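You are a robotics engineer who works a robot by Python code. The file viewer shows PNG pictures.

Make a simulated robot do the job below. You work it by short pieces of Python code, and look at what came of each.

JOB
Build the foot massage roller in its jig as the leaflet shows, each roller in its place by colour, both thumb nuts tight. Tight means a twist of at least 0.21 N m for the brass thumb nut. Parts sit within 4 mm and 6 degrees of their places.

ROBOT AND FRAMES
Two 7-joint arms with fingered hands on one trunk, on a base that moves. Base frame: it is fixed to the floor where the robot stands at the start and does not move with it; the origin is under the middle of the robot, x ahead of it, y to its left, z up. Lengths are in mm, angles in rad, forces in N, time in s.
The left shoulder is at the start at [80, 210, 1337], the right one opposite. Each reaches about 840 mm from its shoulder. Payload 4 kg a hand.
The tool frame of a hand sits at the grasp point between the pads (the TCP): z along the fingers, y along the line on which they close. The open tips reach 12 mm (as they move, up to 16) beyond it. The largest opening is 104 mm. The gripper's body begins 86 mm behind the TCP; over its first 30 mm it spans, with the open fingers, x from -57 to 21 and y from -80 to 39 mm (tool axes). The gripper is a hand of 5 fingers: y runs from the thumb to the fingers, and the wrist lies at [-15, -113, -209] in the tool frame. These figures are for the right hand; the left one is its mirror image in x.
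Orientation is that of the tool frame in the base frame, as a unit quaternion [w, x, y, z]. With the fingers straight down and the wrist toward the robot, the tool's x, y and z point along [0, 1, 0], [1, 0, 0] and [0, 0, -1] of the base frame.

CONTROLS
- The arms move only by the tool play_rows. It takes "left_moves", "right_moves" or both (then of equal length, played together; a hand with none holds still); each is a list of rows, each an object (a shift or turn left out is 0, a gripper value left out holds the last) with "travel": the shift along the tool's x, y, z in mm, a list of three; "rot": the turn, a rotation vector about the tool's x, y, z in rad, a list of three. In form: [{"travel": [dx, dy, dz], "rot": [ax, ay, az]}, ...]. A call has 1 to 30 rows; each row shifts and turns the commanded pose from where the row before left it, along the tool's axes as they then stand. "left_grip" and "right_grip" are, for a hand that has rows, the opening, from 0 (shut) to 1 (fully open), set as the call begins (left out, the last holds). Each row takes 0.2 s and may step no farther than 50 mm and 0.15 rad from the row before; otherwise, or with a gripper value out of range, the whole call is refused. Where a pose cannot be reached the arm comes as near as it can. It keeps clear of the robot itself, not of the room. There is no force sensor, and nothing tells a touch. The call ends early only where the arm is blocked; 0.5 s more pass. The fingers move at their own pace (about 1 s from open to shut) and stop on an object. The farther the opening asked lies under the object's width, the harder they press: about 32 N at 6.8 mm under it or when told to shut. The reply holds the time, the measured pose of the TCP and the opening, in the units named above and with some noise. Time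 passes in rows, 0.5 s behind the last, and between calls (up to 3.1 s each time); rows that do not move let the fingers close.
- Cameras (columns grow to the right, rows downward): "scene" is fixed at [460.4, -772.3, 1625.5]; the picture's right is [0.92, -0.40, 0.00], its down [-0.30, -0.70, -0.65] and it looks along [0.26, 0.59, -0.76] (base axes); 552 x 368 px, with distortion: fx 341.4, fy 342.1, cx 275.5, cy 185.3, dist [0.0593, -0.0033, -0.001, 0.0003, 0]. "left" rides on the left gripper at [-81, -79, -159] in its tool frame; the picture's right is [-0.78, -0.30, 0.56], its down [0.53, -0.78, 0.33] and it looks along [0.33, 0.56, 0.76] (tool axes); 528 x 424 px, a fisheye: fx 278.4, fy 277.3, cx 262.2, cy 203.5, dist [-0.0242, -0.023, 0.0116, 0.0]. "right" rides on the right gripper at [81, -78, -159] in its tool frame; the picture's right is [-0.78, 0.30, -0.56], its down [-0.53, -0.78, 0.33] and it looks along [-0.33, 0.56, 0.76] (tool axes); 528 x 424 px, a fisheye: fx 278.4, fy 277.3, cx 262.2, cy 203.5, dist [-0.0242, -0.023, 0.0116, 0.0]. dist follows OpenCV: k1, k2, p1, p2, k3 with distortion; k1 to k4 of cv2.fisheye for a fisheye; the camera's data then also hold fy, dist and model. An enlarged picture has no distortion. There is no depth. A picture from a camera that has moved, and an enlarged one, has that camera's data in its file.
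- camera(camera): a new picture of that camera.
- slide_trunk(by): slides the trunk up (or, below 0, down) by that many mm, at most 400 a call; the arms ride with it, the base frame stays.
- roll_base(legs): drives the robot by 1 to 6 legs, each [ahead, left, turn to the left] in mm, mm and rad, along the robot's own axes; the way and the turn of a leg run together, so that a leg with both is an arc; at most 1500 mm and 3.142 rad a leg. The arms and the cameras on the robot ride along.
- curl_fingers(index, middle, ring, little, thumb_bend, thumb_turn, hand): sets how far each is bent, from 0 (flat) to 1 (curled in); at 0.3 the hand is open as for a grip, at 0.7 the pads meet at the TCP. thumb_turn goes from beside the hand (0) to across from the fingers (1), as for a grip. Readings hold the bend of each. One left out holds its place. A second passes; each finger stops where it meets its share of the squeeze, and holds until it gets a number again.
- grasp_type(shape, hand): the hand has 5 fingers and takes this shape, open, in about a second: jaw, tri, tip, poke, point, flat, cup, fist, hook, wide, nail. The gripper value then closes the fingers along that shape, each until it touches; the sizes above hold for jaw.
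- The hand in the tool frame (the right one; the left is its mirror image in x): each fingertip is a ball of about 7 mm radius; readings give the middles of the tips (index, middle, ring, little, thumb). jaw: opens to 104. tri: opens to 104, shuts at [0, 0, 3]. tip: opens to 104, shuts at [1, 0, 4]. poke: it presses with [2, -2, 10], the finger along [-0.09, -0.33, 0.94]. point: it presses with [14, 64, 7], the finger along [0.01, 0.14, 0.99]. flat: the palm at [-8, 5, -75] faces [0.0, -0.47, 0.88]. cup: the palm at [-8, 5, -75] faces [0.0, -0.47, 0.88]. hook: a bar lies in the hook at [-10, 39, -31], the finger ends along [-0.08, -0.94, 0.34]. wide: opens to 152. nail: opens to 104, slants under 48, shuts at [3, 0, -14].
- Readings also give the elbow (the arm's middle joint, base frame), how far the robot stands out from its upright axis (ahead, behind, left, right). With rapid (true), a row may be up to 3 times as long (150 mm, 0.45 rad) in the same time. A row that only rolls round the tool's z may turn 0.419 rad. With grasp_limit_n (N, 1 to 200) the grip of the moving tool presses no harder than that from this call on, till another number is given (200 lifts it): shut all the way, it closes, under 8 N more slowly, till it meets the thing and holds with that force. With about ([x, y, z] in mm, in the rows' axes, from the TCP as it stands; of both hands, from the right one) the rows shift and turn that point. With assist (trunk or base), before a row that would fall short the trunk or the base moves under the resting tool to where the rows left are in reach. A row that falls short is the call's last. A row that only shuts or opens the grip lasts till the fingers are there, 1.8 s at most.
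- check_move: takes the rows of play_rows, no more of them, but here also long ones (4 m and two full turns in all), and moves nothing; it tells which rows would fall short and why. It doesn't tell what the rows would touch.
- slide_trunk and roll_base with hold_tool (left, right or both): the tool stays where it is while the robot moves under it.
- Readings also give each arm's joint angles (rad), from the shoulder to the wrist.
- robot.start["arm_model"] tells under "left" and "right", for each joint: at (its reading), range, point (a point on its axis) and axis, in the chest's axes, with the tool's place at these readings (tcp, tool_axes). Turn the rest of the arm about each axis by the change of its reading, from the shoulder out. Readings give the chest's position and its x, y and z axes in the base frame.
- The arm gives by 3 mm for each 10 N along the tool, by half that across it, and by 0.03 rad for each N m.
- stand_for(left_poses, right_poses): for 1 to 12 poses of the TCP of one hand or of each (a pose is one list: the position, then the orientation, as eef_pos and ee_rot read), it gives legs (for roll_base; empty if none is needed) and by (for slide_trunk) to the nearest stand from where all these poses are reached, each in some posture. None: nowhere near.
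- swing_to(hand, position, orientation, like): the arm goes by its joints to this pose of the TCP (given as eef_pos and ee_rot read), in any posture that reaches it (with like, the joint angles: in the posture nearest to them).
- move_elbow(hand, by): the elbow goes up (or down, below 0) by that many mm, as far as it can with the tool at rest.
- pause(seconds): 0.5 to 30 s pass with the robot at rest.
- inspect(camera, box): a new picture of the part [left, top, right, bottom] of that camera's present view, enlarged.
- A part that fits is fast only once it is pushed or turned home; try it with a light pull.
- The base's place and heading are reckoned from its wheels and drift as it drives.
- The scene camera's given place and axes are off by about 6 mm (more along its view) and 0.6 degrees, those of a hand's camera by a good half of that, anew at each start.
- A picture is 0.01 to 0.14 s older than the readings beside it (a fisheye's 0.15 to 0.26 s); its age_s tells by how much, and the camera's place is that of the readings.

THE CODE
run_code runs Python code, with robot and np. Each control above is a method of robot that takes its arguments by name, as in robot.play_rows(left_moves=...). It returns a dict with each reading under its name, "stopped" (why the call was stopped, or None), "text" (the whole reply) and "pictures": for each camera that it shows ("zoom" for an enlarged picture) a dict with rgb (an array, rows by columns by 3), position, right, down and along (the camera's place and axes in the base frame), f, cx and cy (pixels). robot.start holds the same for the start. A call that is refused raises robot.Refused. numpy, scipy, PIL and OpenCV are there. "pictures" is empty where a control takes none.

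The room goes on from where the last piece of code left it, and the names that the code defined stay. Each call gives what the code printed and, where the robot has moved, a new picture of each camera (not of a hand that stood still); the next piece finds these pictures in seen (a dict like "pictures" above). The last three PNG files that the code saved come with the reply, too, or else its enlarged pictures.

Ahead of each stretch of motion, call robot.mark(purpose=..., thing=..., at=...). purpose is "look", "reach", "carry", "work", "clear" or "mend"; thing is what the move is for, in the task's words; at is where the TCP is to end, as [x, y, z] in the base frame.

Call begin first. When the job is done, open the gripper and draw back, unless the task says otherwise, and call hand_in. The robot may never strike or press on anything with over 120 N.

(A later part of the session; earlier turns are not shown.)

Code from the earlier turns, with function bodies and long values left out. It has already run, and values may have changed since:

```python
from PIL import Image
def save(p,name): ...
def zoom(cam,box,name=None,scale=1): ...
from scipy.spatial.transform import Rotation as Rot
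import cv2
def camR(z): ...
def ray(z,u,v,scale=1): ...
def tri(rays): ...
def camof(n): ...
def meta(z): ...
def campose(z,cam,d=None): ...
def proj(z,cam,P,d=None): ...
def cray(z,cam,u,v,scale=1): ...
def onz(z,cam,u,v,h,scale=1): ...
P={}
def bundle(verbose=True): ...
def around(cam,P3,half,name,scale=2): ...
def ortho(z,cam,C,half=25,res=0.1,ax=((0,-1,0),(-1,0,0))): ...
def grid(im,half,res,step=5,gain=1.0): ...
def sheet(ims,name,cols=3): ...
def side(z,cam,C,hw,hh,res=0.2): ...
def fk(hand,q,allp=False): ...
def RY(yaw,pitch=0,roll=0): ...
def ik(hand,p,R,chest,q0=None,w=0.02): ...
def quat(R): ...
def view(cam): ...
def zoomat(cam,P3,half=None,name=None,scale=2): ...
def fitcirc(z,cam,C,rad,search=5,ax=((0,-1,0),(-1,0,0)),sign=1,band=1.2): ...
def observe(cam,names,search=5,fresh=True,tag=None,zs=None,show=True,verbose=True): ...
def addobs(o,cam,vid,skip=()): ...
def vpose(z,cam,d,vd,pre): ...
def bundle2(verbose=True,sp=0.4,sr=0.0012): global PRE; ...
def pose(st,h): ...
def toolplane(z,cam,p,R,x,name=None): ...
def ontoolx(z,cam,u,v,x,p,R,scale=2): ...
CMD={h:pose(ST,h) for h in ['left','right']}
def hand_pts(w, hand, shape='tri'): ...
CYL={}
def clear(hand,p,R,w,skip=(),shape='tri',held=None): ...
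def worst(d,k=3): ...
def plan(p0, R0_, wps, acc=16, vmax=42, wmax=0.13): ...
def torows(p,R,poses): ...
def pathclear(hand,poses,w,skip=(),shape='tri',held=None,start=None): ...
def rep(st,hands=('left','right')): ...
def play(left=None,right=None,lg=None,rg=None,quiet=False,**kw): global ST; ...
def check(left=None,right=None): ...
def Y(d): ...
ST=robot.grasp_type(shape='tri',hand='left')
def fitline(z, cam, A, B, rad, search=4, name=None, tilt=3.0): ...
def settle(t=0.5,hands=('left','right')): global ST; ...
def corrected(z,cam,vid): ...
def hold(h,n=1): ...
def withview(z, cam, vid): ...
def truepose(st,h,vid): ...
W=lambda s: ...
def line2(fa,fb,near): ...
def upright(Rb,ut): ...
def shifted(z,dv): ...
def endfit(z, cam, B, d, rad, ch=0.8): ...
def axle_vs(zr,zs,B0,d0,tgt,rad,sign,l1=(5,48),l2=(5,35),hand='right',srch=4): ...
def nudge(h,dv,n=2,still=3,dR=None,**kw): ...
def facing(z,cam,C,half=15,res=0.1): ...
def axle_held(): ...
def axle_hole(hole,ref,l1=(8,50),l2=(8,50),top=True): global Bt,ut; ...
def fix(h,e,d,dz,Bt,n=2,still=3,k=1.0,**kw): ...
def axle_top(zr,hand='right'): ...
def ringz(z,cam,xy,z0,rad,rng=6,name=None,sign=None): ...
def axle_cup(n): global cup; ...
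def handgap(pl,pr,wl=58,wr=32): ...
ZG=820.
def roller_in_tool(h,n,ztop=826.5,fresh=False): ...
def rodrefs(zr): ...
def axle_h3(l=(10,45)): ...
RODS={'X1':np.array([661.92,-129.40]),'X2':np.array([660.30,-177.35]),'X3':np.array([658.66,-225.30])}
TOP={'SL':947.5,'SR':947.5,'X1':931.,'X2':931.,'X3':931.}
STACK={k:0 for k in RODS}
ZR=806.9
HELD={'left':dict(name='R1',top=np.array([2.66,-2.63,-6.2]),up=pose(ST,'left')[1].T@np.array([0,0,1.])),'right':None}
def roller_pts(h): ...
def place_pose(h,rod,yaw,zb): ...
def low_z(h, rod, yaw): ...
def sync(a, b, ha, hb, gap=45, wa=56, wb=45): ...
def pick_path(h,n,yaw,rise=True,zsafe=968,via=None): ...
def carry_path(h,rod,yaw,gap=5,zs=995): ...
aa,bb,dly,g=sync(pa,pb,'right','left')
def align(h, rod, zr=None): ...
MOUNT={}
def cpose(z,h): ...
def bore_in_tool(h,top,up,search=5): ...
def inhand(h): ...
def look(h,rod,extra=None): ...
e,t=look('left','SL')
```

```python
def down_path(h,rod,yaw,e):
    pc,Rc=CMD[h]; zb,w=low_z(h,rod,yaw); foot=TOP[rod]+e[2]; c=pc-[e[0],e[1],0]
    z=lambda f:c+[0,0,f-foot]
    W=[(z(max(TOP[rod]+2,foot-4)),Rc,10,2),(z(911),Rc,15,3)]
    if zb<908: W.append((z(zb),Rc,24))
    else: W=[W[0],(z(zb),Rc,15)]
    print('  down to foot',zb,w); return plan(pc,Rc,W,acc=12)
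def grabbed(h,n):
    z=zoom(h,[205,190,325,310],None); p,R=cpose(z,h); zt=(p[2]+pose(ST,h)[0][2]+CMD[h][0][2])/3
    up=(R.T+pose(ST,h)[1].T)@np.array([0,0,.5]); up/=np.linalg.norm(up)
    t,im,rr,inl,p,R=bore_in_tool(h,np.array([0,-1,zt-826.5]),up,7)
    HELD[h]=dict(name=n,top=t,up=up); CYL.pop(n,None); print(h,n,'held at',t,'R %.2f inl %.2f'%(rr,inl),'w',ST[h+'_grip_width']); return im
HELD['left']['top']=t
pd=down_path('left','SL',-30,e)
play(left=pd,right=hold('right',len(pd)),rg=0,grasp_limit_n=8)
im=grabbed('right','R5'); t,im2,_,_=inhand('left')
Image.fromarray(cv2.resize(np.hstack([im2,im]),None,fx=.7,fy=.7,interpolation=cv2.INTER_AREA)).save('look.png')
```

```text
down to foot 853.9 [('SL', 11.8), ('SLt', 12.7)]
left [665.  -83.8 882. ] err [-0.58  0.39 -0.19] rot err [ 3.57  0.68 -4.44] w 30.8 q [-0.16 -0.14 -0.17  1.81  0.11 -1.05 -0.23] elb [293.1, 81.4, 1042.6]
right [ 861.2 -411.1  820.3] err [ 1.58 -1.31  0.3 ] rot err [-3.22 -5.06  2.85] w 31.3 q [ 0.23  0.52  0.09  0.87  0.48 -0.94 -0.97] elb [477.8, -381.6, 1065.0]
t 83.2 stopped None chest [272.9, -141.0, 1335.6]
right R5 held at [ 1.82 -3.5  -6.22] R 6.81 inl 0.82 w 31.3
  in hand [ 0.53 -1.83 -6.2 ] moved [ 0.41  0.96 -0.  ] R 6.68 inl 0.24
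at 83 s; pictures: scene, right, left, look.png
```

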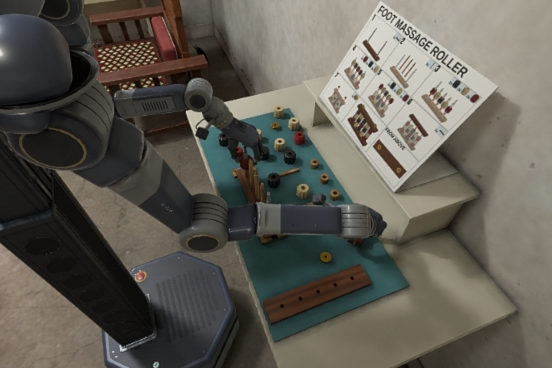

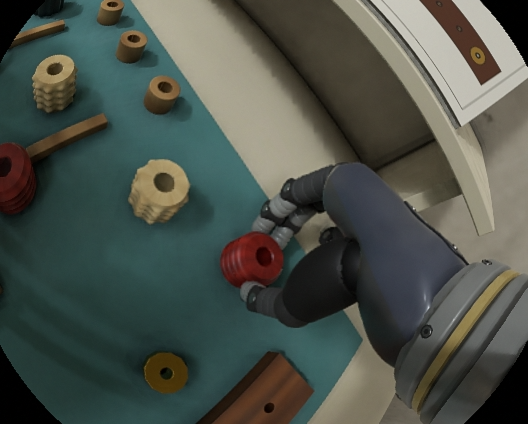

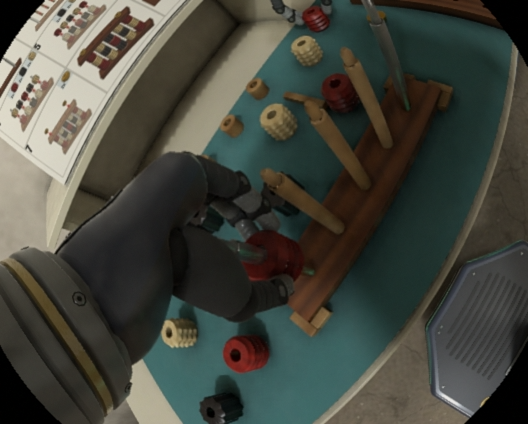

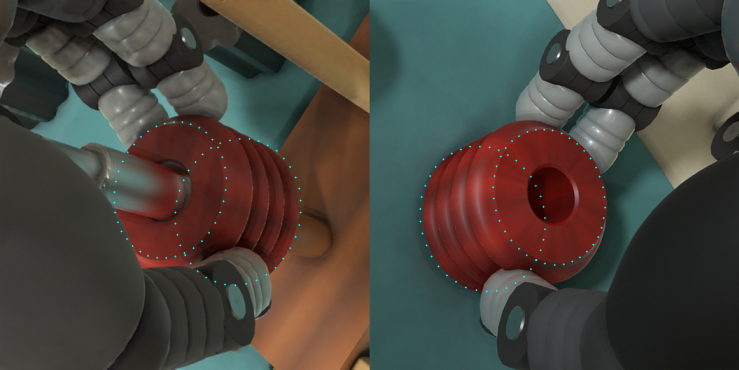

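```python
def placed(h,rod):
    STACK[rod]+=1; CYL[rod+'r']=(RODS[rod].copy(),19.5,ZR,ZR+36*STACK[rod]); nm=HELD[h]['name']; HELD[h]=None; return nm
COL={'R':'red roller','C':'cream roller','K':'black roller'}
def cycle(ha,rod_done,n,yawn,rod,yaw,go=True,via=None,wopen=56):
    hb='left' if ha=='right' else 'right'
    if rod_done and HELD[ha]: placed(ha,rod_done)
    pa=hold(ha,3 if rod_done else 0)+pick_path(ha,n,yawn,via=via); pb=carry_path(hb,rod,yaw)
    ca=pathclear(ha,pa,wopen,skip=['mat']+([rod_done+'r'] if rod_done else [])); cb=pathclear(hb,pb,34,held=roller_pts(hb),skip=['mat'])
    aa,bb,dly,g=sync(pa,pb,ha,hb); print(ha,ca);print(hb,cb);print('rows',len(aa),'delay',dly,'gap %.0f'%g)
    if not go or min(ca[0][1],cb[0][1])<2.5 or g<40: print('NOT RUN'); return None
    k=len(bb)-1
    while k>0 and np.allclose(bb[k][0],bb[k-1][0]): k-=1
    pad=max(0,3-(len(bb)-1-k)); aa=aa+[aa[-1]]*max(pad,1); 
    robot.mark(purpose='carry',thing=COL[HELD[hb]['name'][0]],at=[float(x) for x in bb[-1][0]])
    play(**{ha:aa,hb:bb,ha[0]+'g':wopen})
    z=zoom(ha,[205,190,325,310],None); p,R=cpose(z,ha)
    g_,im,rr,inl,_,_=bore_in_tool(ha,np.array([0,0,(p[2]+pose(ST,ha)[0][2]+CMD[ha][0][2])/3-826.5]),np.array([0,0,-1.]),7); print(ha,n,'before grip',g_,'R %.2f inl %.2f'%(rr,inl))
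    e,t=look(hb,rod,im); HELD[hb]['top']=t
    return e,g_
def lower(hb,rod,yaw,e,n=None,g_=None):
    ha='left' if hb=='right' else 'right'
    pd=down_path(hb,rod,yaw,e); a={hb:pd}
    if n is not None:
        pc,Rc=CMD[ha]; want=np.array([0.8 if ha=='left' else -0.5,-1.5]); dv=np.r_[g_[:2]-want,0]
        t=pc+Rc@dv if np.linalg.norm(dv)>2.5 else pc
        a[ha]=[(t,Rc)]*max(len(pd),6); a[ha[0]+'g']=0; a['grasp_limit_n']=8
    robot.mark(purpose='carry',thing=COL[HELD[hb]['name'][0]],at=[float(x) for x in pd[-1][0]])
    play(**a)
    ims=[zoom(hb,[190,175,340,325],None)['rgb']]
    if n is not None: ims.append(grabbed(ha,n))
    Image.fromarray(cv2.resize(np.hstack(ims),None,fx=.65,fy=.65,interpolation=cv2.INTER_AREA)).save('look.png')
res=cycle('left','SL','C3',-20,'SR',30)
```

```text
left [('C3', 5.2), ('SL', 10.6), ('SLt', 11.4), ('X1', 23.9)]
right [('SRt', 11.6), ('shelf', 15.5), ('X3t', 34.1), ('SR', 36.3)]
rows 16 delay 0 gap 160
left [757.7  82.4 819.5] err [-2.87 -0.01 -0.5 ] rot err [-1.64 -1.15 -0.77] w 56.1 q [ 0.14  0.1   0.1   1.38  0.4  -0.96 -0.73] elb [364.9, 67.5, 1035.9]
right [ 659.4 -274.2  984.7] err [-1.59 -1.11  2.4 ] rot err [-0.12 -2.28 -0.02] w 29.5 q [ 0.02 -0.07 -0.07  2.11  0.28 -1.45 -0.44] elb [310.0, -352.0, 1038.3]
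t 87.0 stopped None chest [272.3, -140.9, 1336.7]
left C3 before grip [ 1.21 -0.41 -6.75] R 7.03 inl 0.64
   SR off -0.35 tilt 0.00 r 5.95 sc 0.85 True
   X3 off -0.05 tilt 0.00 r 5.95 sc 0.97 True
   X2 off 0.80 tilt -0.00 r 6.00 sc 0.96 True
   X1 off 0.90 tilt -0.00 r 5.90 sc 0.95 True
  shift [-1.36 -0.02] res [ 0.07 -0.2   0.17 -0.02]
  in hand [ 2.34 -3.79 -6.22] moved [ 0.52 -0.29 -0.  ] R 6.86 inl 0.86
  foot - rod tip [-2.67 -0.96  6.39]
at 87 s; pictures: scene, right, left, look.png
```

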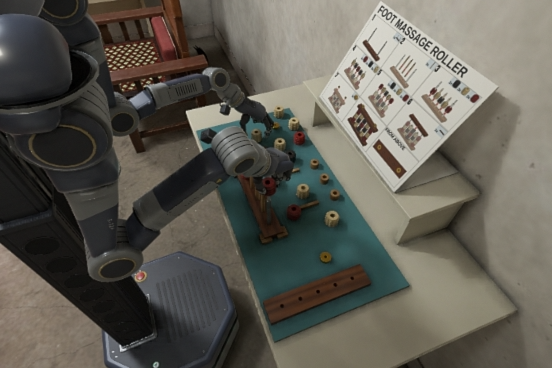

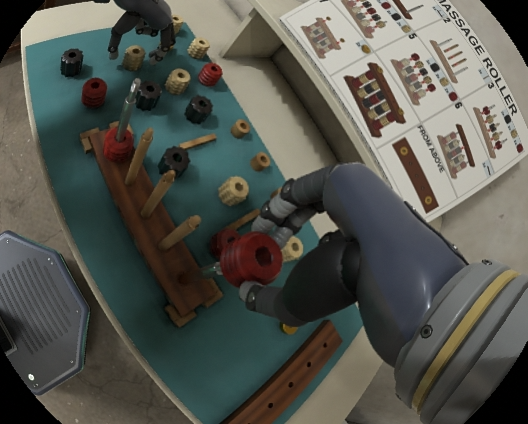

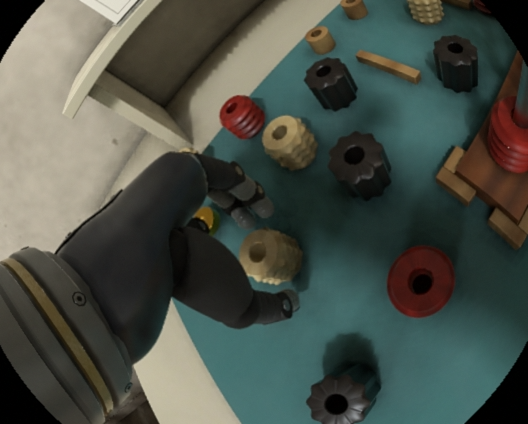

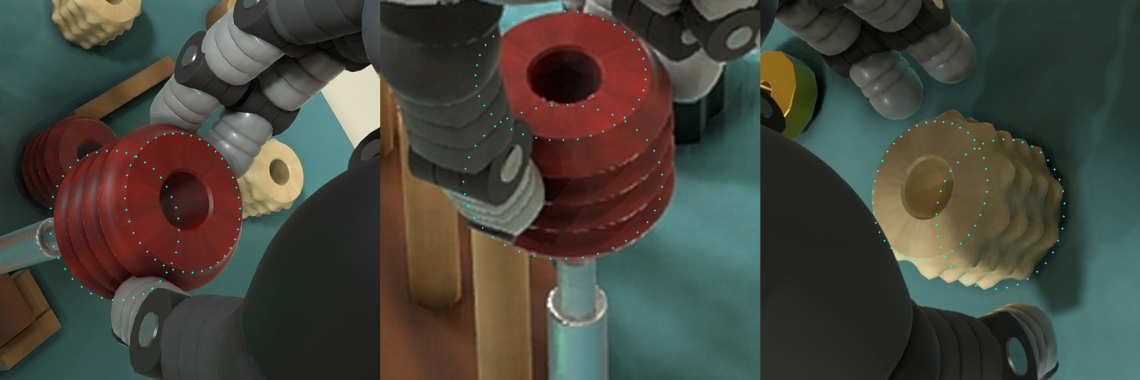

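```python
e,g_=res; e=e+[0.8,-0.2,0]
lower('right','SR',30,e,'C3',g_)
```

```text
down to foot 853.9 [('SRt', 13.2), ('SR', 14.2)]
left [757.5  82.2 819.6] err [-3.07 -0.21 -0.4 ] rot err [ 0.    0.   -0.77] w 29.4 q [ 0.14  0.1   0.1   1.38  0.4  -0.96 -0.73] elb [364.9, 67.5, 1035.9]
right [ 661.8 -274.   882.5] err [-1.06 -2.07  0.18] rot err [-0.12 -2.28 -0.02] w 29.1 q [ 0.02 -0.2  -0.06  1.85  0.31 -1.09 -0.56] elb [271.4, -351.7, 1044.3]
t 88.9 stopped None chest [272.1, -141.1, 1336.8]
left C3 held at [ 1.93 -2.43 -6.69] R 7.10 inl 0.67 w 29.4
at 89 s; pictures: scene, right, left, look.png
```

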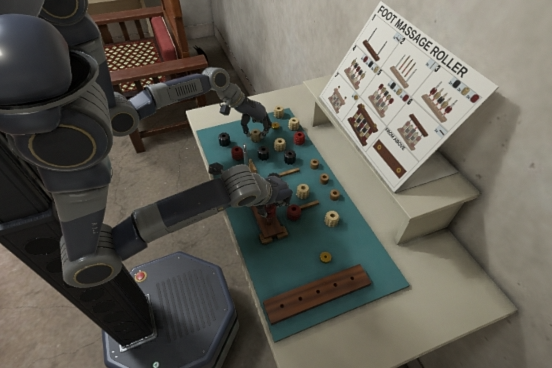

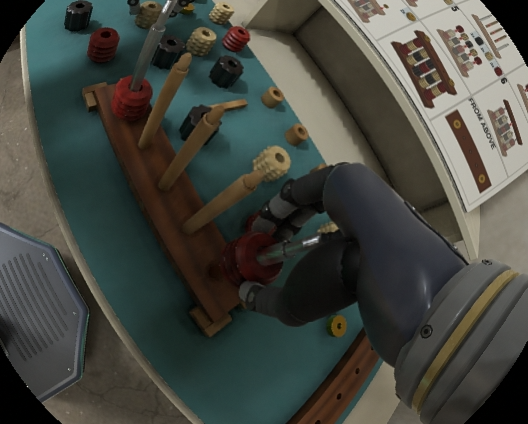

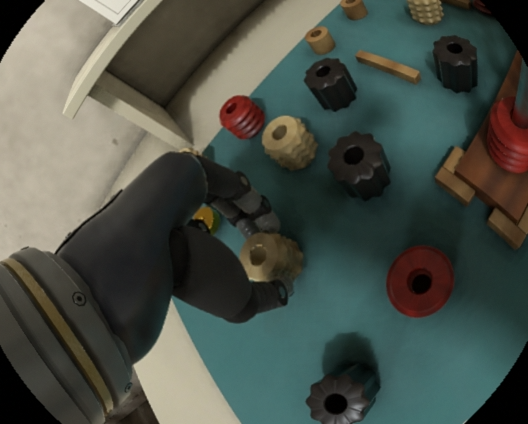

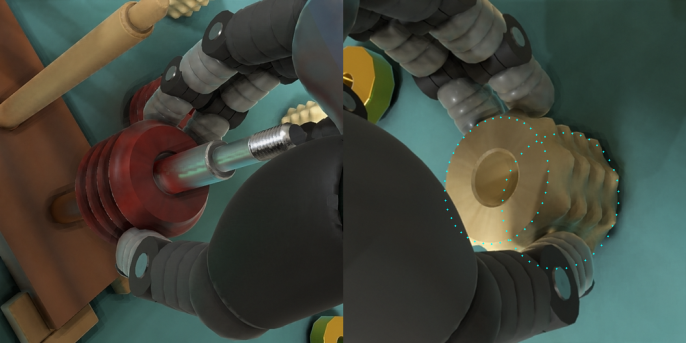

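```python
res=cycle('right','SR','C5',20,'X1',-40)
```

```text
right [('C5', 7.8), ('SRt', 10.6), ('SR', 13.8), ('R4', 22.7)]
left [('X1t', 11.8), ('SLt', 14.9), ('X1', 20.9), ('X2t', 25.8)]
rows 37 delay 24 gap -33
NOT RUN
at 89 s; pictures: none, as the robot has not moved
```

```python
res=cycle('right','SR','C6',25,'X1',-40)
```

```text
right [('C6', 7.9), ('SRt', 12.9), ('SR', 13.8), ('X3', 25.2)]
left [('X1t', 11.8), ('SLt', 14.9), ('X1', 20.9), ('X2t', 25.8)]
rows 16 delay 0 gap 88
left [ 662.9 -132.2  968. ] err [0.35 0.24 2.69] rot err [-2.63  1.55 -3.52] w 29.3 q [-0.23  0.04 -0.23  1.95  0.15 -1.36 -0.21] elb [346.3, 73.9, 1035.7]
right [ 831.2 -331.7  820.1] err [ 2.71 -0.58  0.1 ] rot err [-5.52 -1.22  2.85] w 57.2 q [ 0.09  0.35  0.01  1.1   0.4  -0.91 -0.71] elb [435.8, -360.9, 1046.2]
t 92.5 stopped None chest [274.5, -142.1, 1336.4]
right C6 before grip [ 1.37 -1.6  -6.2 ] R 6.78 inl 0.72
   X1 off -2.20 tilt -0.00 r 6.10 sc 0.96 True
   X2 off -1.20 tilt 0.00 r 6.10 sc 0.96 True
   X3 off -0.85 tilt 0.00 r 6.15 sc 0.97 True
   SL off -2.77 tilt 0.13 r 6.00 sc 0.86 True
   SR off 0.25 tilt -0.00 r 6.05 sc 0.92 True
  shift [ 1.84 -2.  ] res [ 0.04  0.21 -0.31 -0.12  0.13]
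  in hand [ 1.75 -2.15 -6.69] moved [-0.18  0.29  0.  ] R 6.72 inl 0.86
  foot - rod tip [ 0.96 -0.84  6.71]
at 93 s; pictures: scene, right, left, look.png
```

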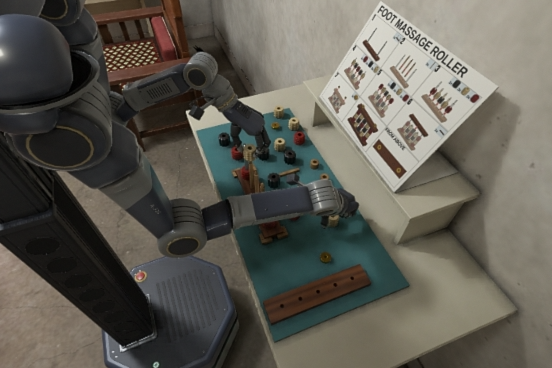

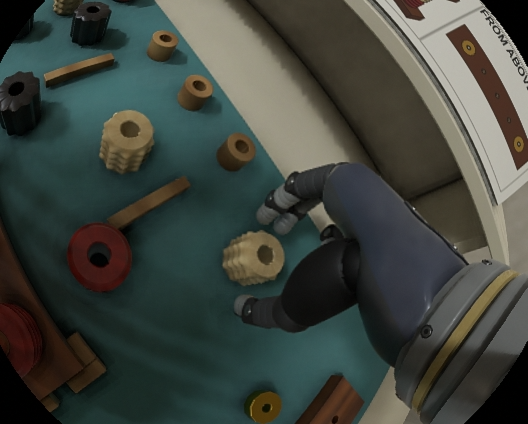

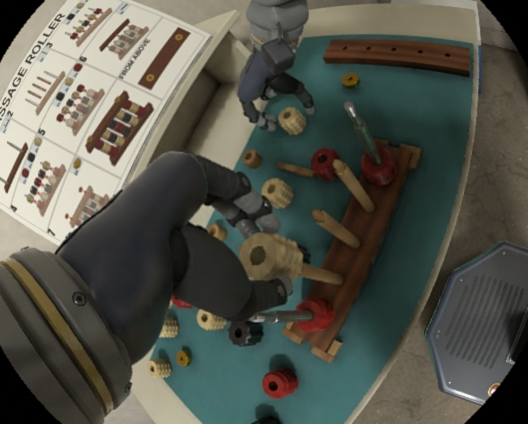

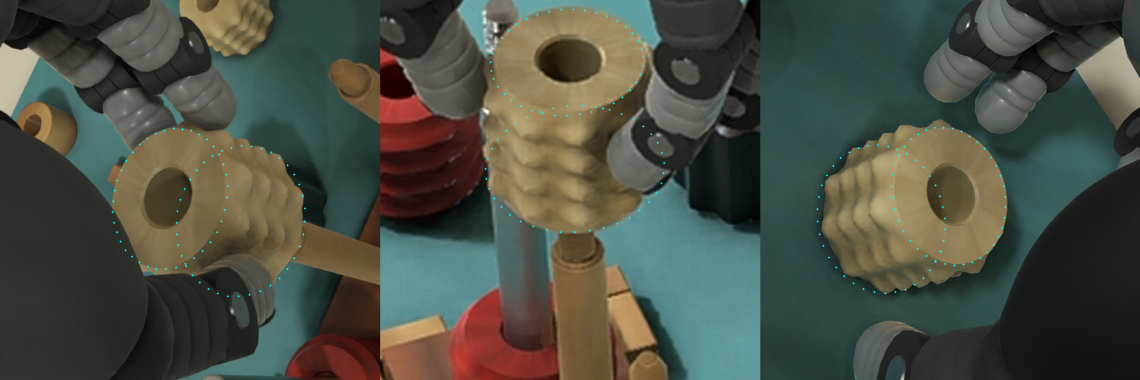

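```python
def patch(h):
    z=zoom(h,[205,190,325,310],None); return z['rgb']
def moved(h,a,b):
    x0,x1=(300,400) if h=='left' else (128,228)
    T=cv2.GaussianBlur(a[230:350,x0:x1],(0,0),1.5); S=cv2.GaussianBlur(b[190:390,x0-40:x1+40],(0,0),1.5)
    m=cv2.matchTemplate(S,T,cv2.TM_CCOEFF_NORMED); i=np.unravel_index(m.argmax(),m.shape); return (i[1]-40)/5.7,(i[0]-40)/5.7,float(m.max())
def thread(hb,rod,yaw,e,n=None,g_=None):
    a=patch(hb); lower(hb,rod,yaw,e,n,g_); mv=moved(hb,a,patch(hb)); print('roller moved in hand',np.round(mv,2))
    Image.open('look.png').save('low.png')
    dz=pose(ST,hb)[0][2]-CMD[hb][0][2]
    return np.hypot(*mv[:2])<2.5 and mv[2]>0.5 and dz<3.5 and ST['stopped'] is None and (n is None or 24<ST[('left' if hb=='right' else 'right')+'_grip_width']<40)
e,g_=res
ok=thread('left','X1',-40,e,'C6',g_)
if ok: res=cycle('left','X1','K2',-55,'X3',40)
```

```text
down to foot 837.9 [('SL', 9.3), ('X1', 9.8)]
left [ 658.5 -132.2  865.6] err [-3.09 -0.6   0.1 ] rot err [-1.78 -0.27 -3.52] w 28.8 q [-0.22 -0.08 -0.22  1.7   0.17 -1.   -0.3 ] elb [311.4, 82.1, 1037.8]
right [ 831.  -331.7  820.2] err [ 2.51 -0.58  0.2 ] rot err [-5.52 -1.22  2.85] w 29.9 q [ 0.09  0.35  0.01  1.1   0.4  -0.91 -0.7 ] elb [435.8, -360.9, 1046.2]
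t 94.4 stopped None chest [274.4, -142.1, 1336.4]
right C6 held at [-0.69 -4.05 -6.15] R 6.88 inl 0.75 w 29.9
roller moved in hand [0.53 1.23 0.9 ]
left [('K2', 5.3), ('SL', 7.9), ('SLt', 9.4), ('X1', 9.6)]
right [('X3t', 11.6), ('X3', 20.8), ('SRt', 24.4), ('X2t', 25.8)]
rows 16 delay 0 gap 58
left [747.1  -6.6 820.7] err [-2.5   1.71  0.7 ] rot err [ 1.91  0.6  -1.52] w 57.0 q [ 0.08  0.2   0.01  1.28  0.59 -1.18 -1.19] elb [391.8, 72.2, 1037.9]
right [ 660.1 -223.2  967.8] err [-1.24 -1.01  1.96] rot err [-2.86  2.82 -5.44] w 30.9 q [-0.06 -0.04 -0.14  2.02  0.29 -1.41 -0.47] elb [316.6, -357.5, 1038.7]
t 98.1 stopped None chest [274.1, -141.6, 1336.4]
left K2 before grip [ 1.72 -0.4  -5.92] R 6.79 inl 0.88
   X3 off 0.90 tilt -0.00 r 5.90 sc 0.97 True
   X2 off 2.07 tilt -0.00 r 5.93 sc 0.96 True
   X1 off 2.55 tilt 0.00 r 5.95 sc 0.88 True
   SR off 0.35 tilt 0.00 r 5.85 sc 0.87 True
   SL off 2.55 tilt 0.00 r 5.95 sc 0.92 True
  shift [-2.14  1.52] res [-0.25  0.09  0.12  0.13 -0.04]
  in hand [-1.24 -3.79 -6.15] moved [-0.55  0.27  0.  ] R 6.79 inl 0.86
  foot - rod tip [-3.08 -0.27  6.22]
at 98 s; pictures: scene, right, left, low.png, look.png
```

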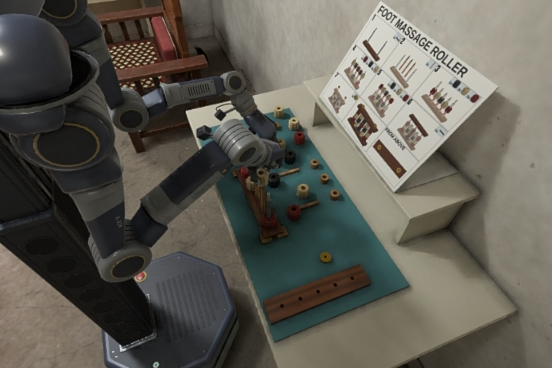

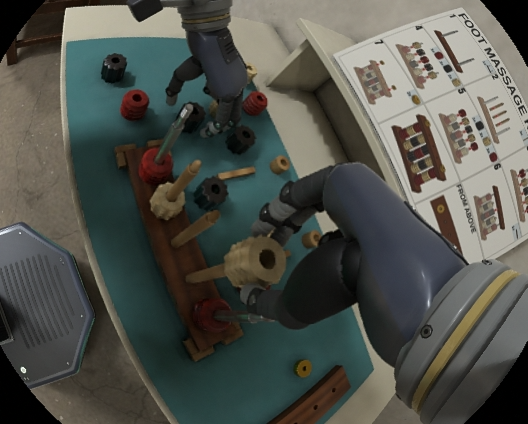

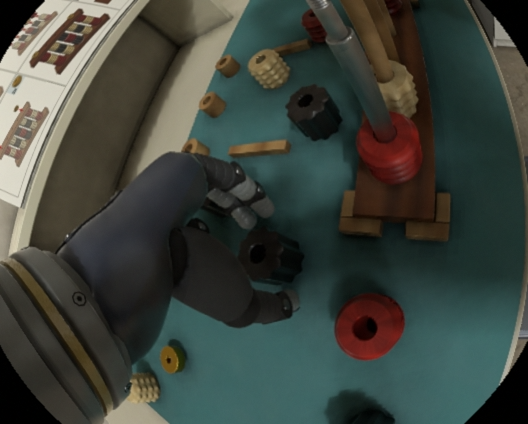

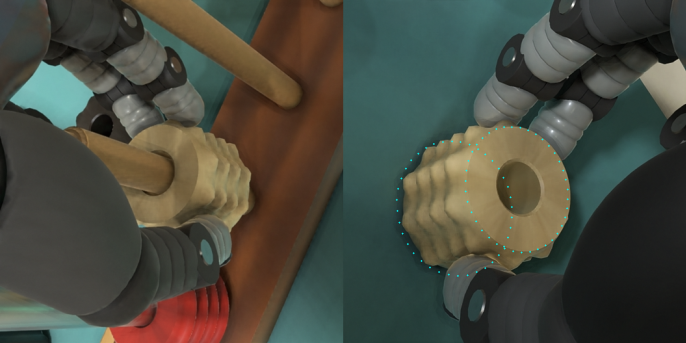

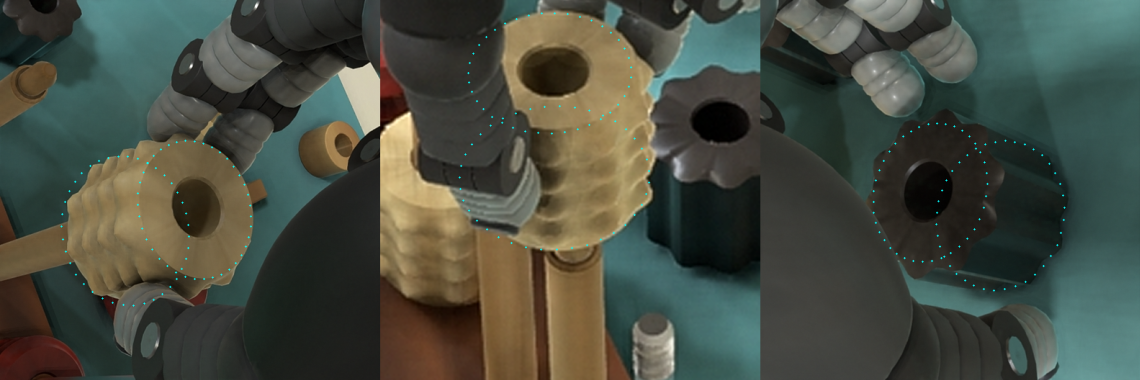

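```python
e,g_=res
ok=thread('right','X3',40,e+[0.7,0,0],'K2',g_)
pl_=place_pose('left','X2',-40,838); pl2=place_pose('left','X2',-40,936)
for n,yaws in [('C5',(60,80,95,110)),('R4',(70,90))]:
    for y in yaws: print(n,y,[round(handgap(q,(np.r_[P[n][:2],ZG],Y(y)),40,56)) for q in (pl_,pl2)],worst(clear('right',np.r_[P[n][:2],ZG],Y(y),56,skip=[n,'mat']),1),ik('right',np.r_[P[n][:2],ZG],Y(y),np.array([273,-141,1336.]))[1:4:2])
```

```text
down to foot 837.9 [('X3', 10.0), ('X3t', 12.0)]
left [747.2  -6.6 821.1] err [-2.4   1.71  1.1 ] rot err [ 1.91  0.6  -1.52] w 30.5 q [ 0.08  0.2   0.01  1.28  0.59 -1.18 -1.19] elb [391.8, 72.2, 1037.9]
right [ 664.7 -222.   868.4] err [ 0.98 -0.08  1.88] rot err [-2.86  2.82 -5.44] w 30.1 q [-0.05 -0.13 -0.13  1.75  0.33 -1.07 -0.6 ] elb [290.8, -359.0, 1043.4]
t 100.0 stopped None chest [274.0, -141.6, 1336.4]
left K2 held at [ 2.59 -2.43 -5.65] R 6.79 inl 0.85 w 30.5
roller moved in hand [-1.05 -0.53  0.52]
C5 60 [13, -16] [('R4', 18.1)] (np.float64(0.000517234559528198), np.float64(0.9371023678255934))
C5 80 [43, 19] [('R4', 26.9)] (np.float64(0.0020668060904573482), np.float64(0.7537054820343428))
C5 95 [58, 45] [('K4', 35.1)] (np.float64(0.003743604953086011), np.float64(0.5461694681102723))
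C5 110 [53, 70] [('K4', 29.0)] (np.float64(0.039465787521795415), np.float64(0.2590220679487246))
R4 70 [27, 73] [('C5', 15.0)] (np.float64(0.0017295520045085872), np.float64(0.7133146539322708))
R4 90 [21, 69] [('C5', 24.2)] (np.float64(0.011951266976603894), np.float64(0.6715815039175483))
at 100 s; pictures: scene, right, left, look.png, low.png
```

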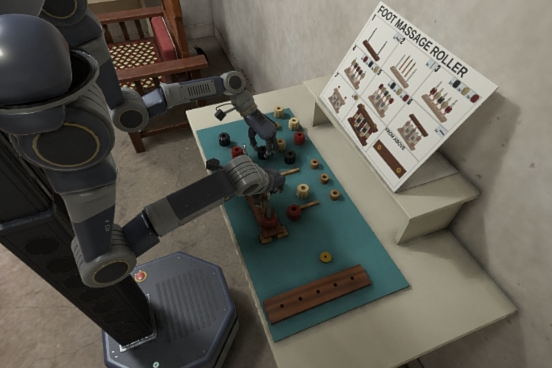

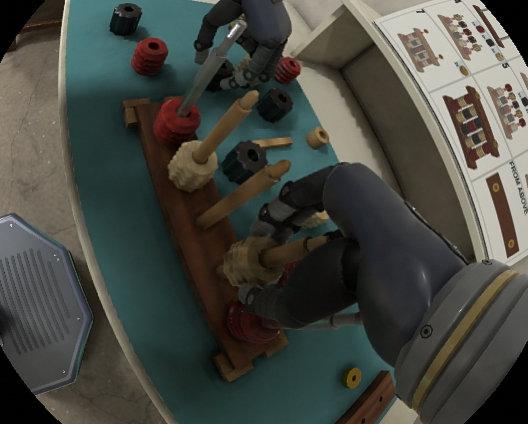

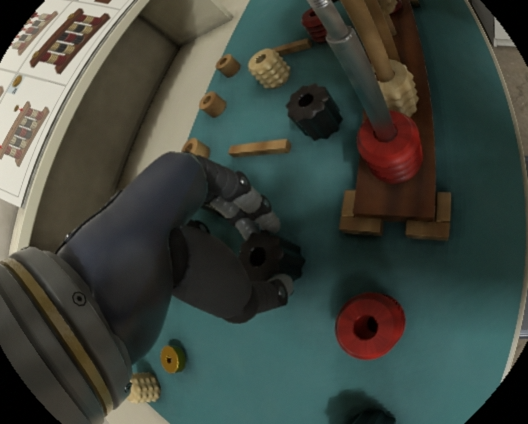

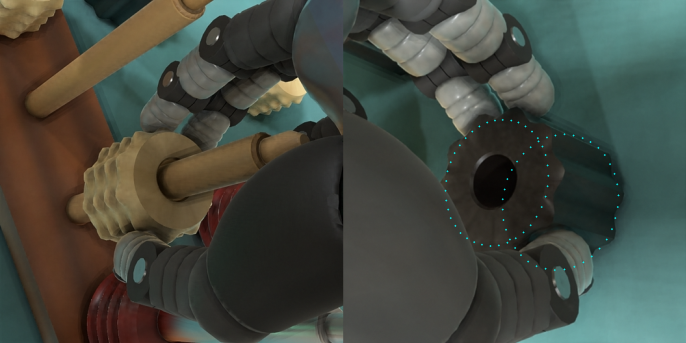

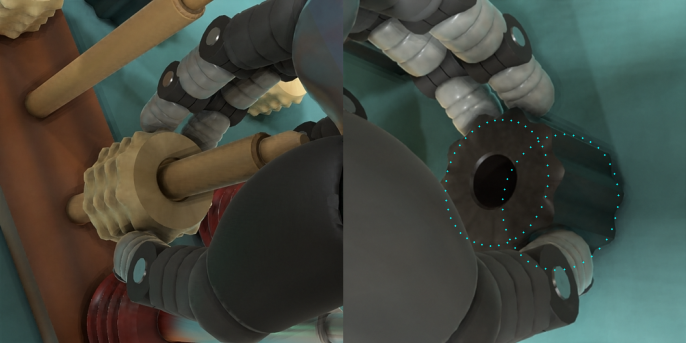

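```python
res=cycle('right','X3','C5',97,'X2',-40)
```

```text
right [('C5', 7.6), ('X3', 11.9), ('SRt', 12.1), ('X3t', 13.7)]
left [('X2t', 11.8), ('SLt', 18.1), ('C4', 19.3), ('X2', 20.9)]
rows 22 delay 10 gap 48
left [ 657.6 -180.8  966.1] err [-2.89  0.08 -0.24] rot err [-1.1   2.09 -6.17] w 31.8 q [-0.35  0.12 -0.3   1.88  0.06 -1.34 -0.04] elb [367.2, 69.1, 1035.8]
right [ 798.  -208.7  819.1] err [ 1.03 -1.18 -0.9 ] rot err [-2.   -0.12 -2.08] w 56.9 q [-0.03  0.72 -0.16  0.55  0.77 -1.34 -1.76] elb [534.3, -352.5, 1097.3]
t 105.9 stopped None chest [274.8, -142.0, 1336.4]
right C5 before grip [-3.06 -0.18 -7.18] R 6.82 inl 0.78
   X2 off -2.10 tilt 0.00 r 6.10 sc 0.87 True
   X3 off -1.50 tilt 0.00 r 6.10 sc 0.95 True
   SR off -0.81 tilt -0.12 r 6.07 sc 0.89 True
   X1 off -2.40 tilt -0.00 r 6.00 sc 0.82 True
  shift [ 1.36 -1.94] res [ 0.01  0.01 -0.01 -0.05]
  in hand [ 2.84 -2.84 -5.65] moved [ 0.26 -0.42  0.  ] R 6.76 inl 0.82
  foot - rod tip [-2.   -0.24  4.42]
at 106 s; pictures: scene, right, left, look.png
```

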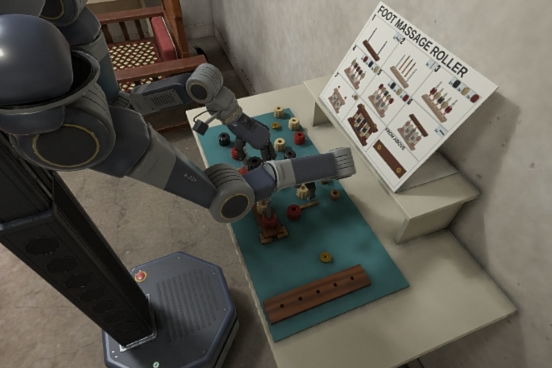

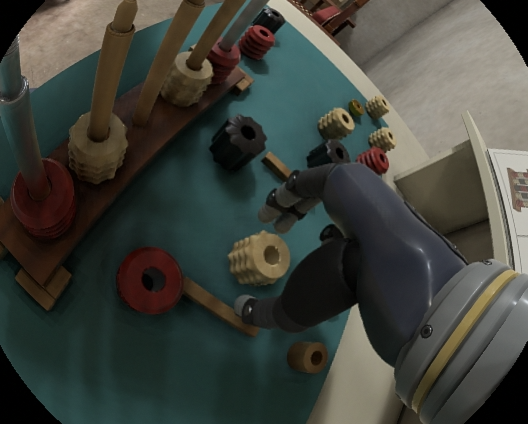

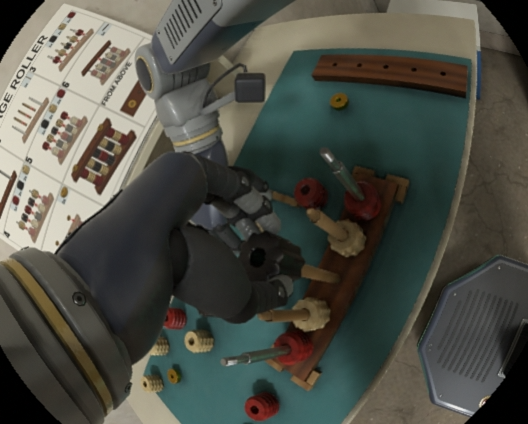

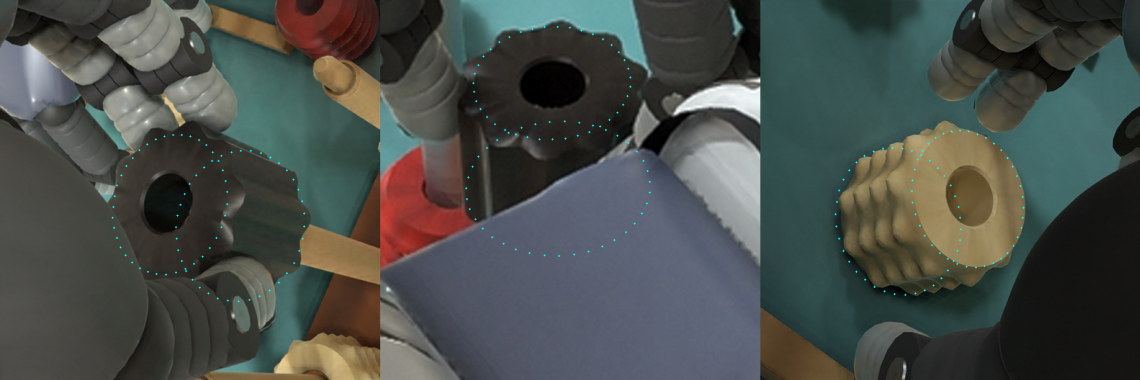

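```python
def bestyaw(h,n,pref,rng=45,need=12):
    best=None
    for y in sorted(range(pref-rng,pref+rng+1,5),key=lambda y:abs(y-pref)):
        c=min(clear(h,np.r_[P[n][:2],ZG],Y(y),56,skip=[n,'mat']).values())
        if best is None or c>best[1]+.5: best=(y,c)
        if c>=need: break
    print('yaw for',n,best); return best[0]
e,g_=res
ok=thread('left','X2',-40,e+[-0.3,0,0],'C5',g_)
if ok: res=cycle('left','X2','C4',bestyaw('left','C4',-40,need=10),'SR',35)
```

```text
down to foot 836.9 [('X2', 8.6), ('X1', 10.2)]
left [ 659.9 -181.   869. ] err [-2.89 -0.36  1.18] rot err [-2.06 -0.56 -6.17] w 31.9 q [-0.33  0.01 -0.29  1.63  0.06 -1.   -0.09] elb [338.4, 77.6, 1034.4]
right [ 800.3 -206.9  819.4] err [ 0.95 -1.   -0.6 ] rot err [-2.   -0.12 -2.08] w 33.2 q [-0.03  0.74 -0.15  0.53  0.78 -1.33 -1.77] elb [538.6, -351.7, 1101.2]
t 107.8 stopped None chest [274.8, -141.9, 1336.5]
right C5 held at [-1.37 -2.3  -6.67] R 6.77 inl 0.76 w 33.2
roller moved in hand [-1.75  0.35  0.79]
yaw for C4 (-40, np.float64(11.103761824065906))
left [('C4', 5.1), ('K3', 10.5), ('X2', 10.5), ('X1', 11.3)]
right [('SRt', 11.7), ('X3t', 34.0), ('SR', 36.4), ('K4', 39.8)]
rows 22 delay 7 gap 46
left [816.1   4.9 820.5] err [-0.24 -0.95  0.5 ] rot err [ 0.    0.   -6.17] w 55.3 q [ 0.07  0.36 -0.01  1.09  0.52 -1.   -0.94] elb [435.1, 75.9, 1047.2]
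right [ 657.4 -270.2  983.2] err [-0.71  0.62  1.38] rot err [-0.44  2.3  -0.46] w 31.2 q [ 0.02 -0.05 -0.04  2.09  0.34 -1.49 -0.52] elb [313.0, -353.7, 1035.6]
t 113.9 stopped None chest [274.2, -141.6, 1336.4]
left C4 before grip [ 1.45 -3.   -6.25] R 6.82 inl 0.72
   SR off 0.50 tilt 0.00 r 5.90 sc 0.90 True
   X3 off 1.05 tilt -0.00 r 5.95 sc 0.82 True
   X2 off 2.51 tilt 0.90 r 6.06 sc 0.96 True
   X1 off 1.05 tilt -0.00 r 5.95 sc 0.88 True
  shift [-1.33  1.04] res [-0.19 -0.2   0.96 -0.63]
  in hand [-1.35 -3.13 -6.67] moved [ 0.03 -0.83  0.  ] R 6.75 inl 0.82
  foot - rod tip [-2.42  0.46  5.94]
at 114 s; pictures: scene, right, left, low.png, look.png
```

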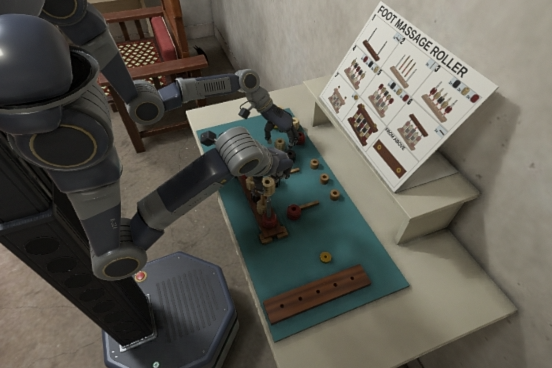

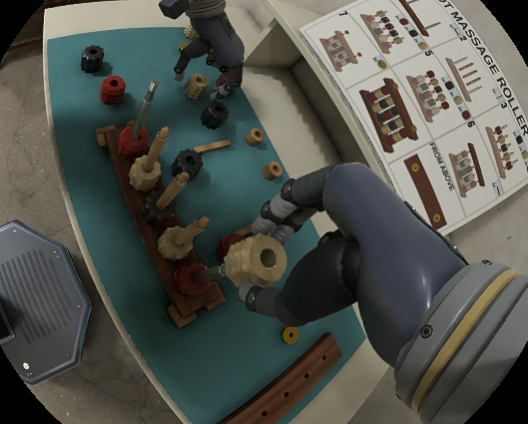

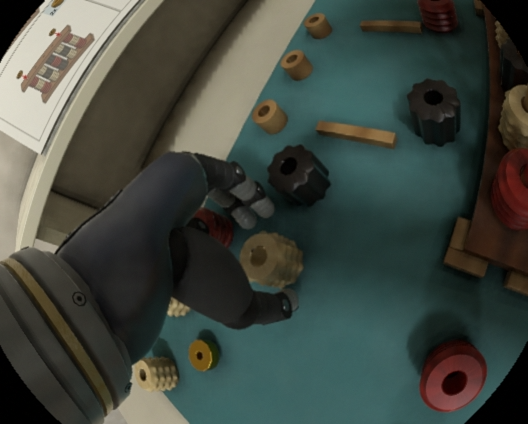

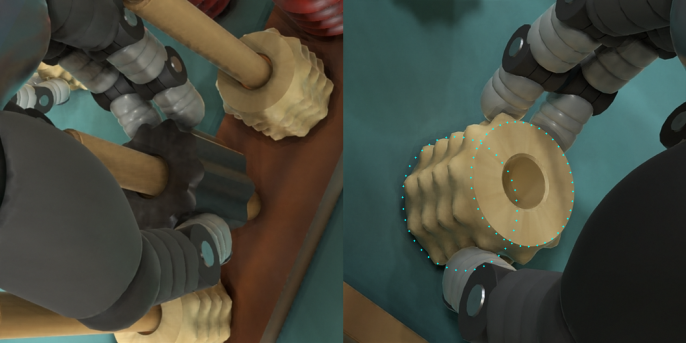

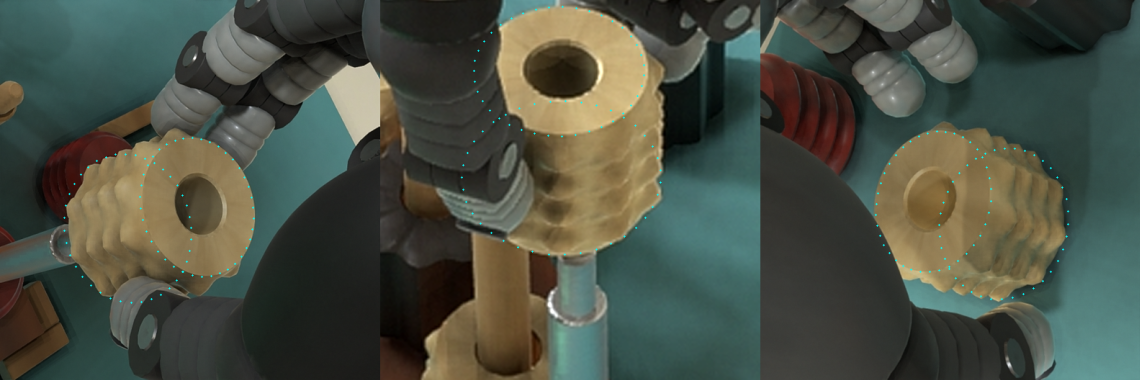

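```python
def align(h,rod):
    rows=[]
    order=['SL','X1','X2','X3','SR']; i0=order.index(rod); s=1 if h=='left' else -1; own=None
    for i in [i0,i0+s,i0+2*s,i0-s,i0+3*s,i0+4*s,i0-2*s]:
        if not 0<=i<5: continue
        k=order[i]; z0=ZR+36*STACK[k]+(5 if STACK[k] else 4); z1=(TOP[k]-33 if k[0]=='S' else TOP[k]-28) if k==rod else 912
        z0=max(z0,z1-55); rad=6
        if STACK[k]==3:
            if k[0]!='S': continue
            z0,z1,rad=921,944,3.8
        if z1-z0<14: continue
        A=np.r_[RODS[k],z0];B=np.r_[RODS[k],z1]; z=zoomat(h,(A+B)/2,45)
        if z is None: continue
        f=fitline(z,h,A,B,rad,6,tilt=2.0); ok=f['sc']>0.72 and abs(f['r']-rad)<0.35
        if not ok: print('  ',k,'no fit',round(f['sc'],2),round(f['r'],2)); continue
        tl=(f['b']-f['a'])/(z1-z0); m=(f['a']+f['b'])/2; zm=(z0+z1)/2
        lean=k[0]=='X' and abs(tl)>0.005
        base=m-tl*(zm-800) if lean else m
        rows.append((f['n'][:2],-base,k,(0.35 if lean else 0.7) if k[0]=='X' else 1.))
        if k==rod: own=(f['n'][:2],m+(tl*(915-zm) if k[0]=='X' else 0))
        print('  ',k,'off %.2f tilt %.0f r %.2f sc %.2f'%(m,tl*1000,f['r'],f['sc']))
    A=np.array([r_[0]*r_[3] for r_ in rows]+[[.15,0],[0,.15]]); b=np.array([r_[1]*r_[3] for r_ in rows]+[0,0])
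    sh=np.linalg.lstsq(A,b,rcond=None)[0]; print('  shift',sh,'res',(A@sh-b)[:-2])
    return np.r_[sh,0],own
def look(h,rod,extra=None):
    view(h); sh,own=align(h,rod); t,im,p,R=inhand(h); H=HELD[h]
    bt=p+sh+R@(t-36*H['up']); e=bt-np.r_[RODS[rod],TOP[rod]]; e[2]+=(pose(ST,h)[0][2]+CMD[h][0][2]-2*p[2])/3
    zs=zoomat('scene',np.r_[RODS[rod],TOP[rod]+5],46); s=cv2.resize(zs['rgb'][96:276,186:366],(540,540),interpolation=cv2.INTER_CUBIC); th=np.linspace(0,2*np.pi,40)
    s=np.clip(s*1.4,0,255).astype(np.uint8)
    px=lambda uv:(int(round((uv[0]-186+.5)*3)),int(round((uv[1]-96+.5)*3)))
    for dz,rad in [(4.5,19.2),(36,16)]:
        for uv in proj(zs,'scene',np.r_[RODS[rod],TOP[rod]]+e+[0,0,dz]+rad*np.c_[np.cos(th),np.sin(th),0*th]): cv2.circle(s,px(uv),1,(0,255,255),-1)
    A=[];b=[]
    if own is not None: A.append(own[0]); b.append(own[1]+own[0]@sh[:2])
    if rod[0]=='X':
        z0=max(ZR+36*STACK[rod]+8,865); f=fitline(zs,'scene',np.r_[RODS[rod],z0],np.r_[RODS[rod],910],6,5,tilt=2)
        print('   scene rod',round(f['a'],2),round(f['b'],2),round(f['r'],2),round(f['sc'],2))
        if f['sc']>0.72 and abs(f['r']-6)<0.35:
            A.append(f['n'][:2]); b.append(f['b'])
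            for q in np.linspace(f['A'],f['B'],8): cv2.circle(s,px(proj(zs,'scene',q)),1,(255,0,255),-1)
    lean=np.linalg.lstsq(np.array(A+[[.1,0],[0,.1]]),np.array(b+[0,0]),rcond=None)[0]
    e[:2]-=lean; print('  rod top off',lean,'foot - rod tip',e)
    L=[im,s[6:534,6:534]]+([extra] if extra is not None else [])
    Image.fromarray(cv2.resize(np.hstack(L),None,fx=.66,fy=.66,interpolation=cv2.INTER_AREA)).save('look.png'); return e,t
e,g_=res
e,t=look('right','SR')
ok=thread('right','SR',35,e+[0.3,0,0],'C4',g_)
if ok: res=cycle('right','SR','R4',bestyaw('right','R4',60,need=14),'SL',-35)
```

```text
SR off 0.50 tilt 0 r 5.90 sc 0.90
   X3 off 1.00 tilt -0 r 6.00 sc 0.84
   X2 off 2.43 tilt 17 r 6.05 sc 0.95
   X1 off 1.05 tilt 0 r 5.95 sc 0.89
   SL off 0.90 tilt 0 r 6.00 sc 0.82
  shift [-0.64  0.74] res [-0.07  0.11  0.03  0.05 -0.05]
  in hand [-1.36 -3.13 -6.67] moved [-0.01 -0.    0.  ] R 6.75 inl 0.83
  rod top off [0.02 0.06] foot - rod tip [-1.74  0.08  5.94]
  down to foot 854.9 [('SR', 10.7), ('SRt', 12.1)]
left [816.2   5.  820.5] err [-0.14 -0.85  0.5 ] rot err [ 0.    0.   -3.52] w 31.0 q [ 0.07  0.36 -0.01  1.09  0.52 -1.   -0.94] elb [435.1, 75.9, 1047.2]
right [ 659.  -270.9  884.1] err [-0.55  0.    0.82] rot err [-4.14 -4.79  1.33] w 31.8 q [ 0.01 -0.18 -0.04  1.85  0.37 -1.14 -0.67] elb [275.4, -350.4, 1043.5]
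t 115.8 stopped None chest [274.2, -141.6, 1336.4]
left C4 held at [ 2.69 -2.47 -6.24] R 6.77 inl 0.74 w 31.0
roller moved in hand [1.4  0.18 0.75]
yaw for R4 (60, np.float64(18.785577438790593))
right [('R4', 8.0), ('SR', 11.5), ('SRt', 12.6), ('X3', 18.8)]
left [('SLt', 11.8), ('K3', 11.8), ('R2', 19.4), ('X1t', 34.1)]
rows 15 delay 0 gap 96
left [662.7 -84.9 982.3] err [-1.33  0.17  0.04] rot err [ 4.52  3.4  -5.79] w 30.5 q [-0.14 -0.01 -0.17  2.05  0.17 -1.42 -0.27] elb [335.0, 75.0, 1038.4]
right [ 737.5 -268.7  820.5] err [-0.18 -1.88  0.5 ] rot err [-2.97 -3.35  1.62] w 55.0 q [ 0.06  0.21 -0.01  1.26  0.61 -1.22 -1.25] elb [392.2, -356.0, 1037.6]
t 119.2 stopped None chest [274.2, -141.9, 1336.4]
right R4 before grip [-1.72  0.09 -6.35] R 6.75 inl 0.78
   SL off -1.30 tilt 0 r 6.00 sc 0.89
   X1 off -1.15 tilt 0 r 6.05 sc 0.87
   X2 off -0.02 tilt 5 r 6.06 sc 0.97
   X3 off -0.22 tilt 0 r 6.08 sc 0.97
   SR off 0.15 tilt 0 r 6.05 sc 0.88
  shift [ 0.84 -1.17] res [ 0.03 -0.11  0.02 -0.04  0.07]
  in hand [ 3.74 -2.14 -6.24] moved [1.05 0.33 0.  ] R 6.68 inl 0.90
  rod top off [ 0.01 -0.03] foot - rod tip [0.23 1.05 4.41]
at 119 s; pictures: scene, right, left, low.png, look.png
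```

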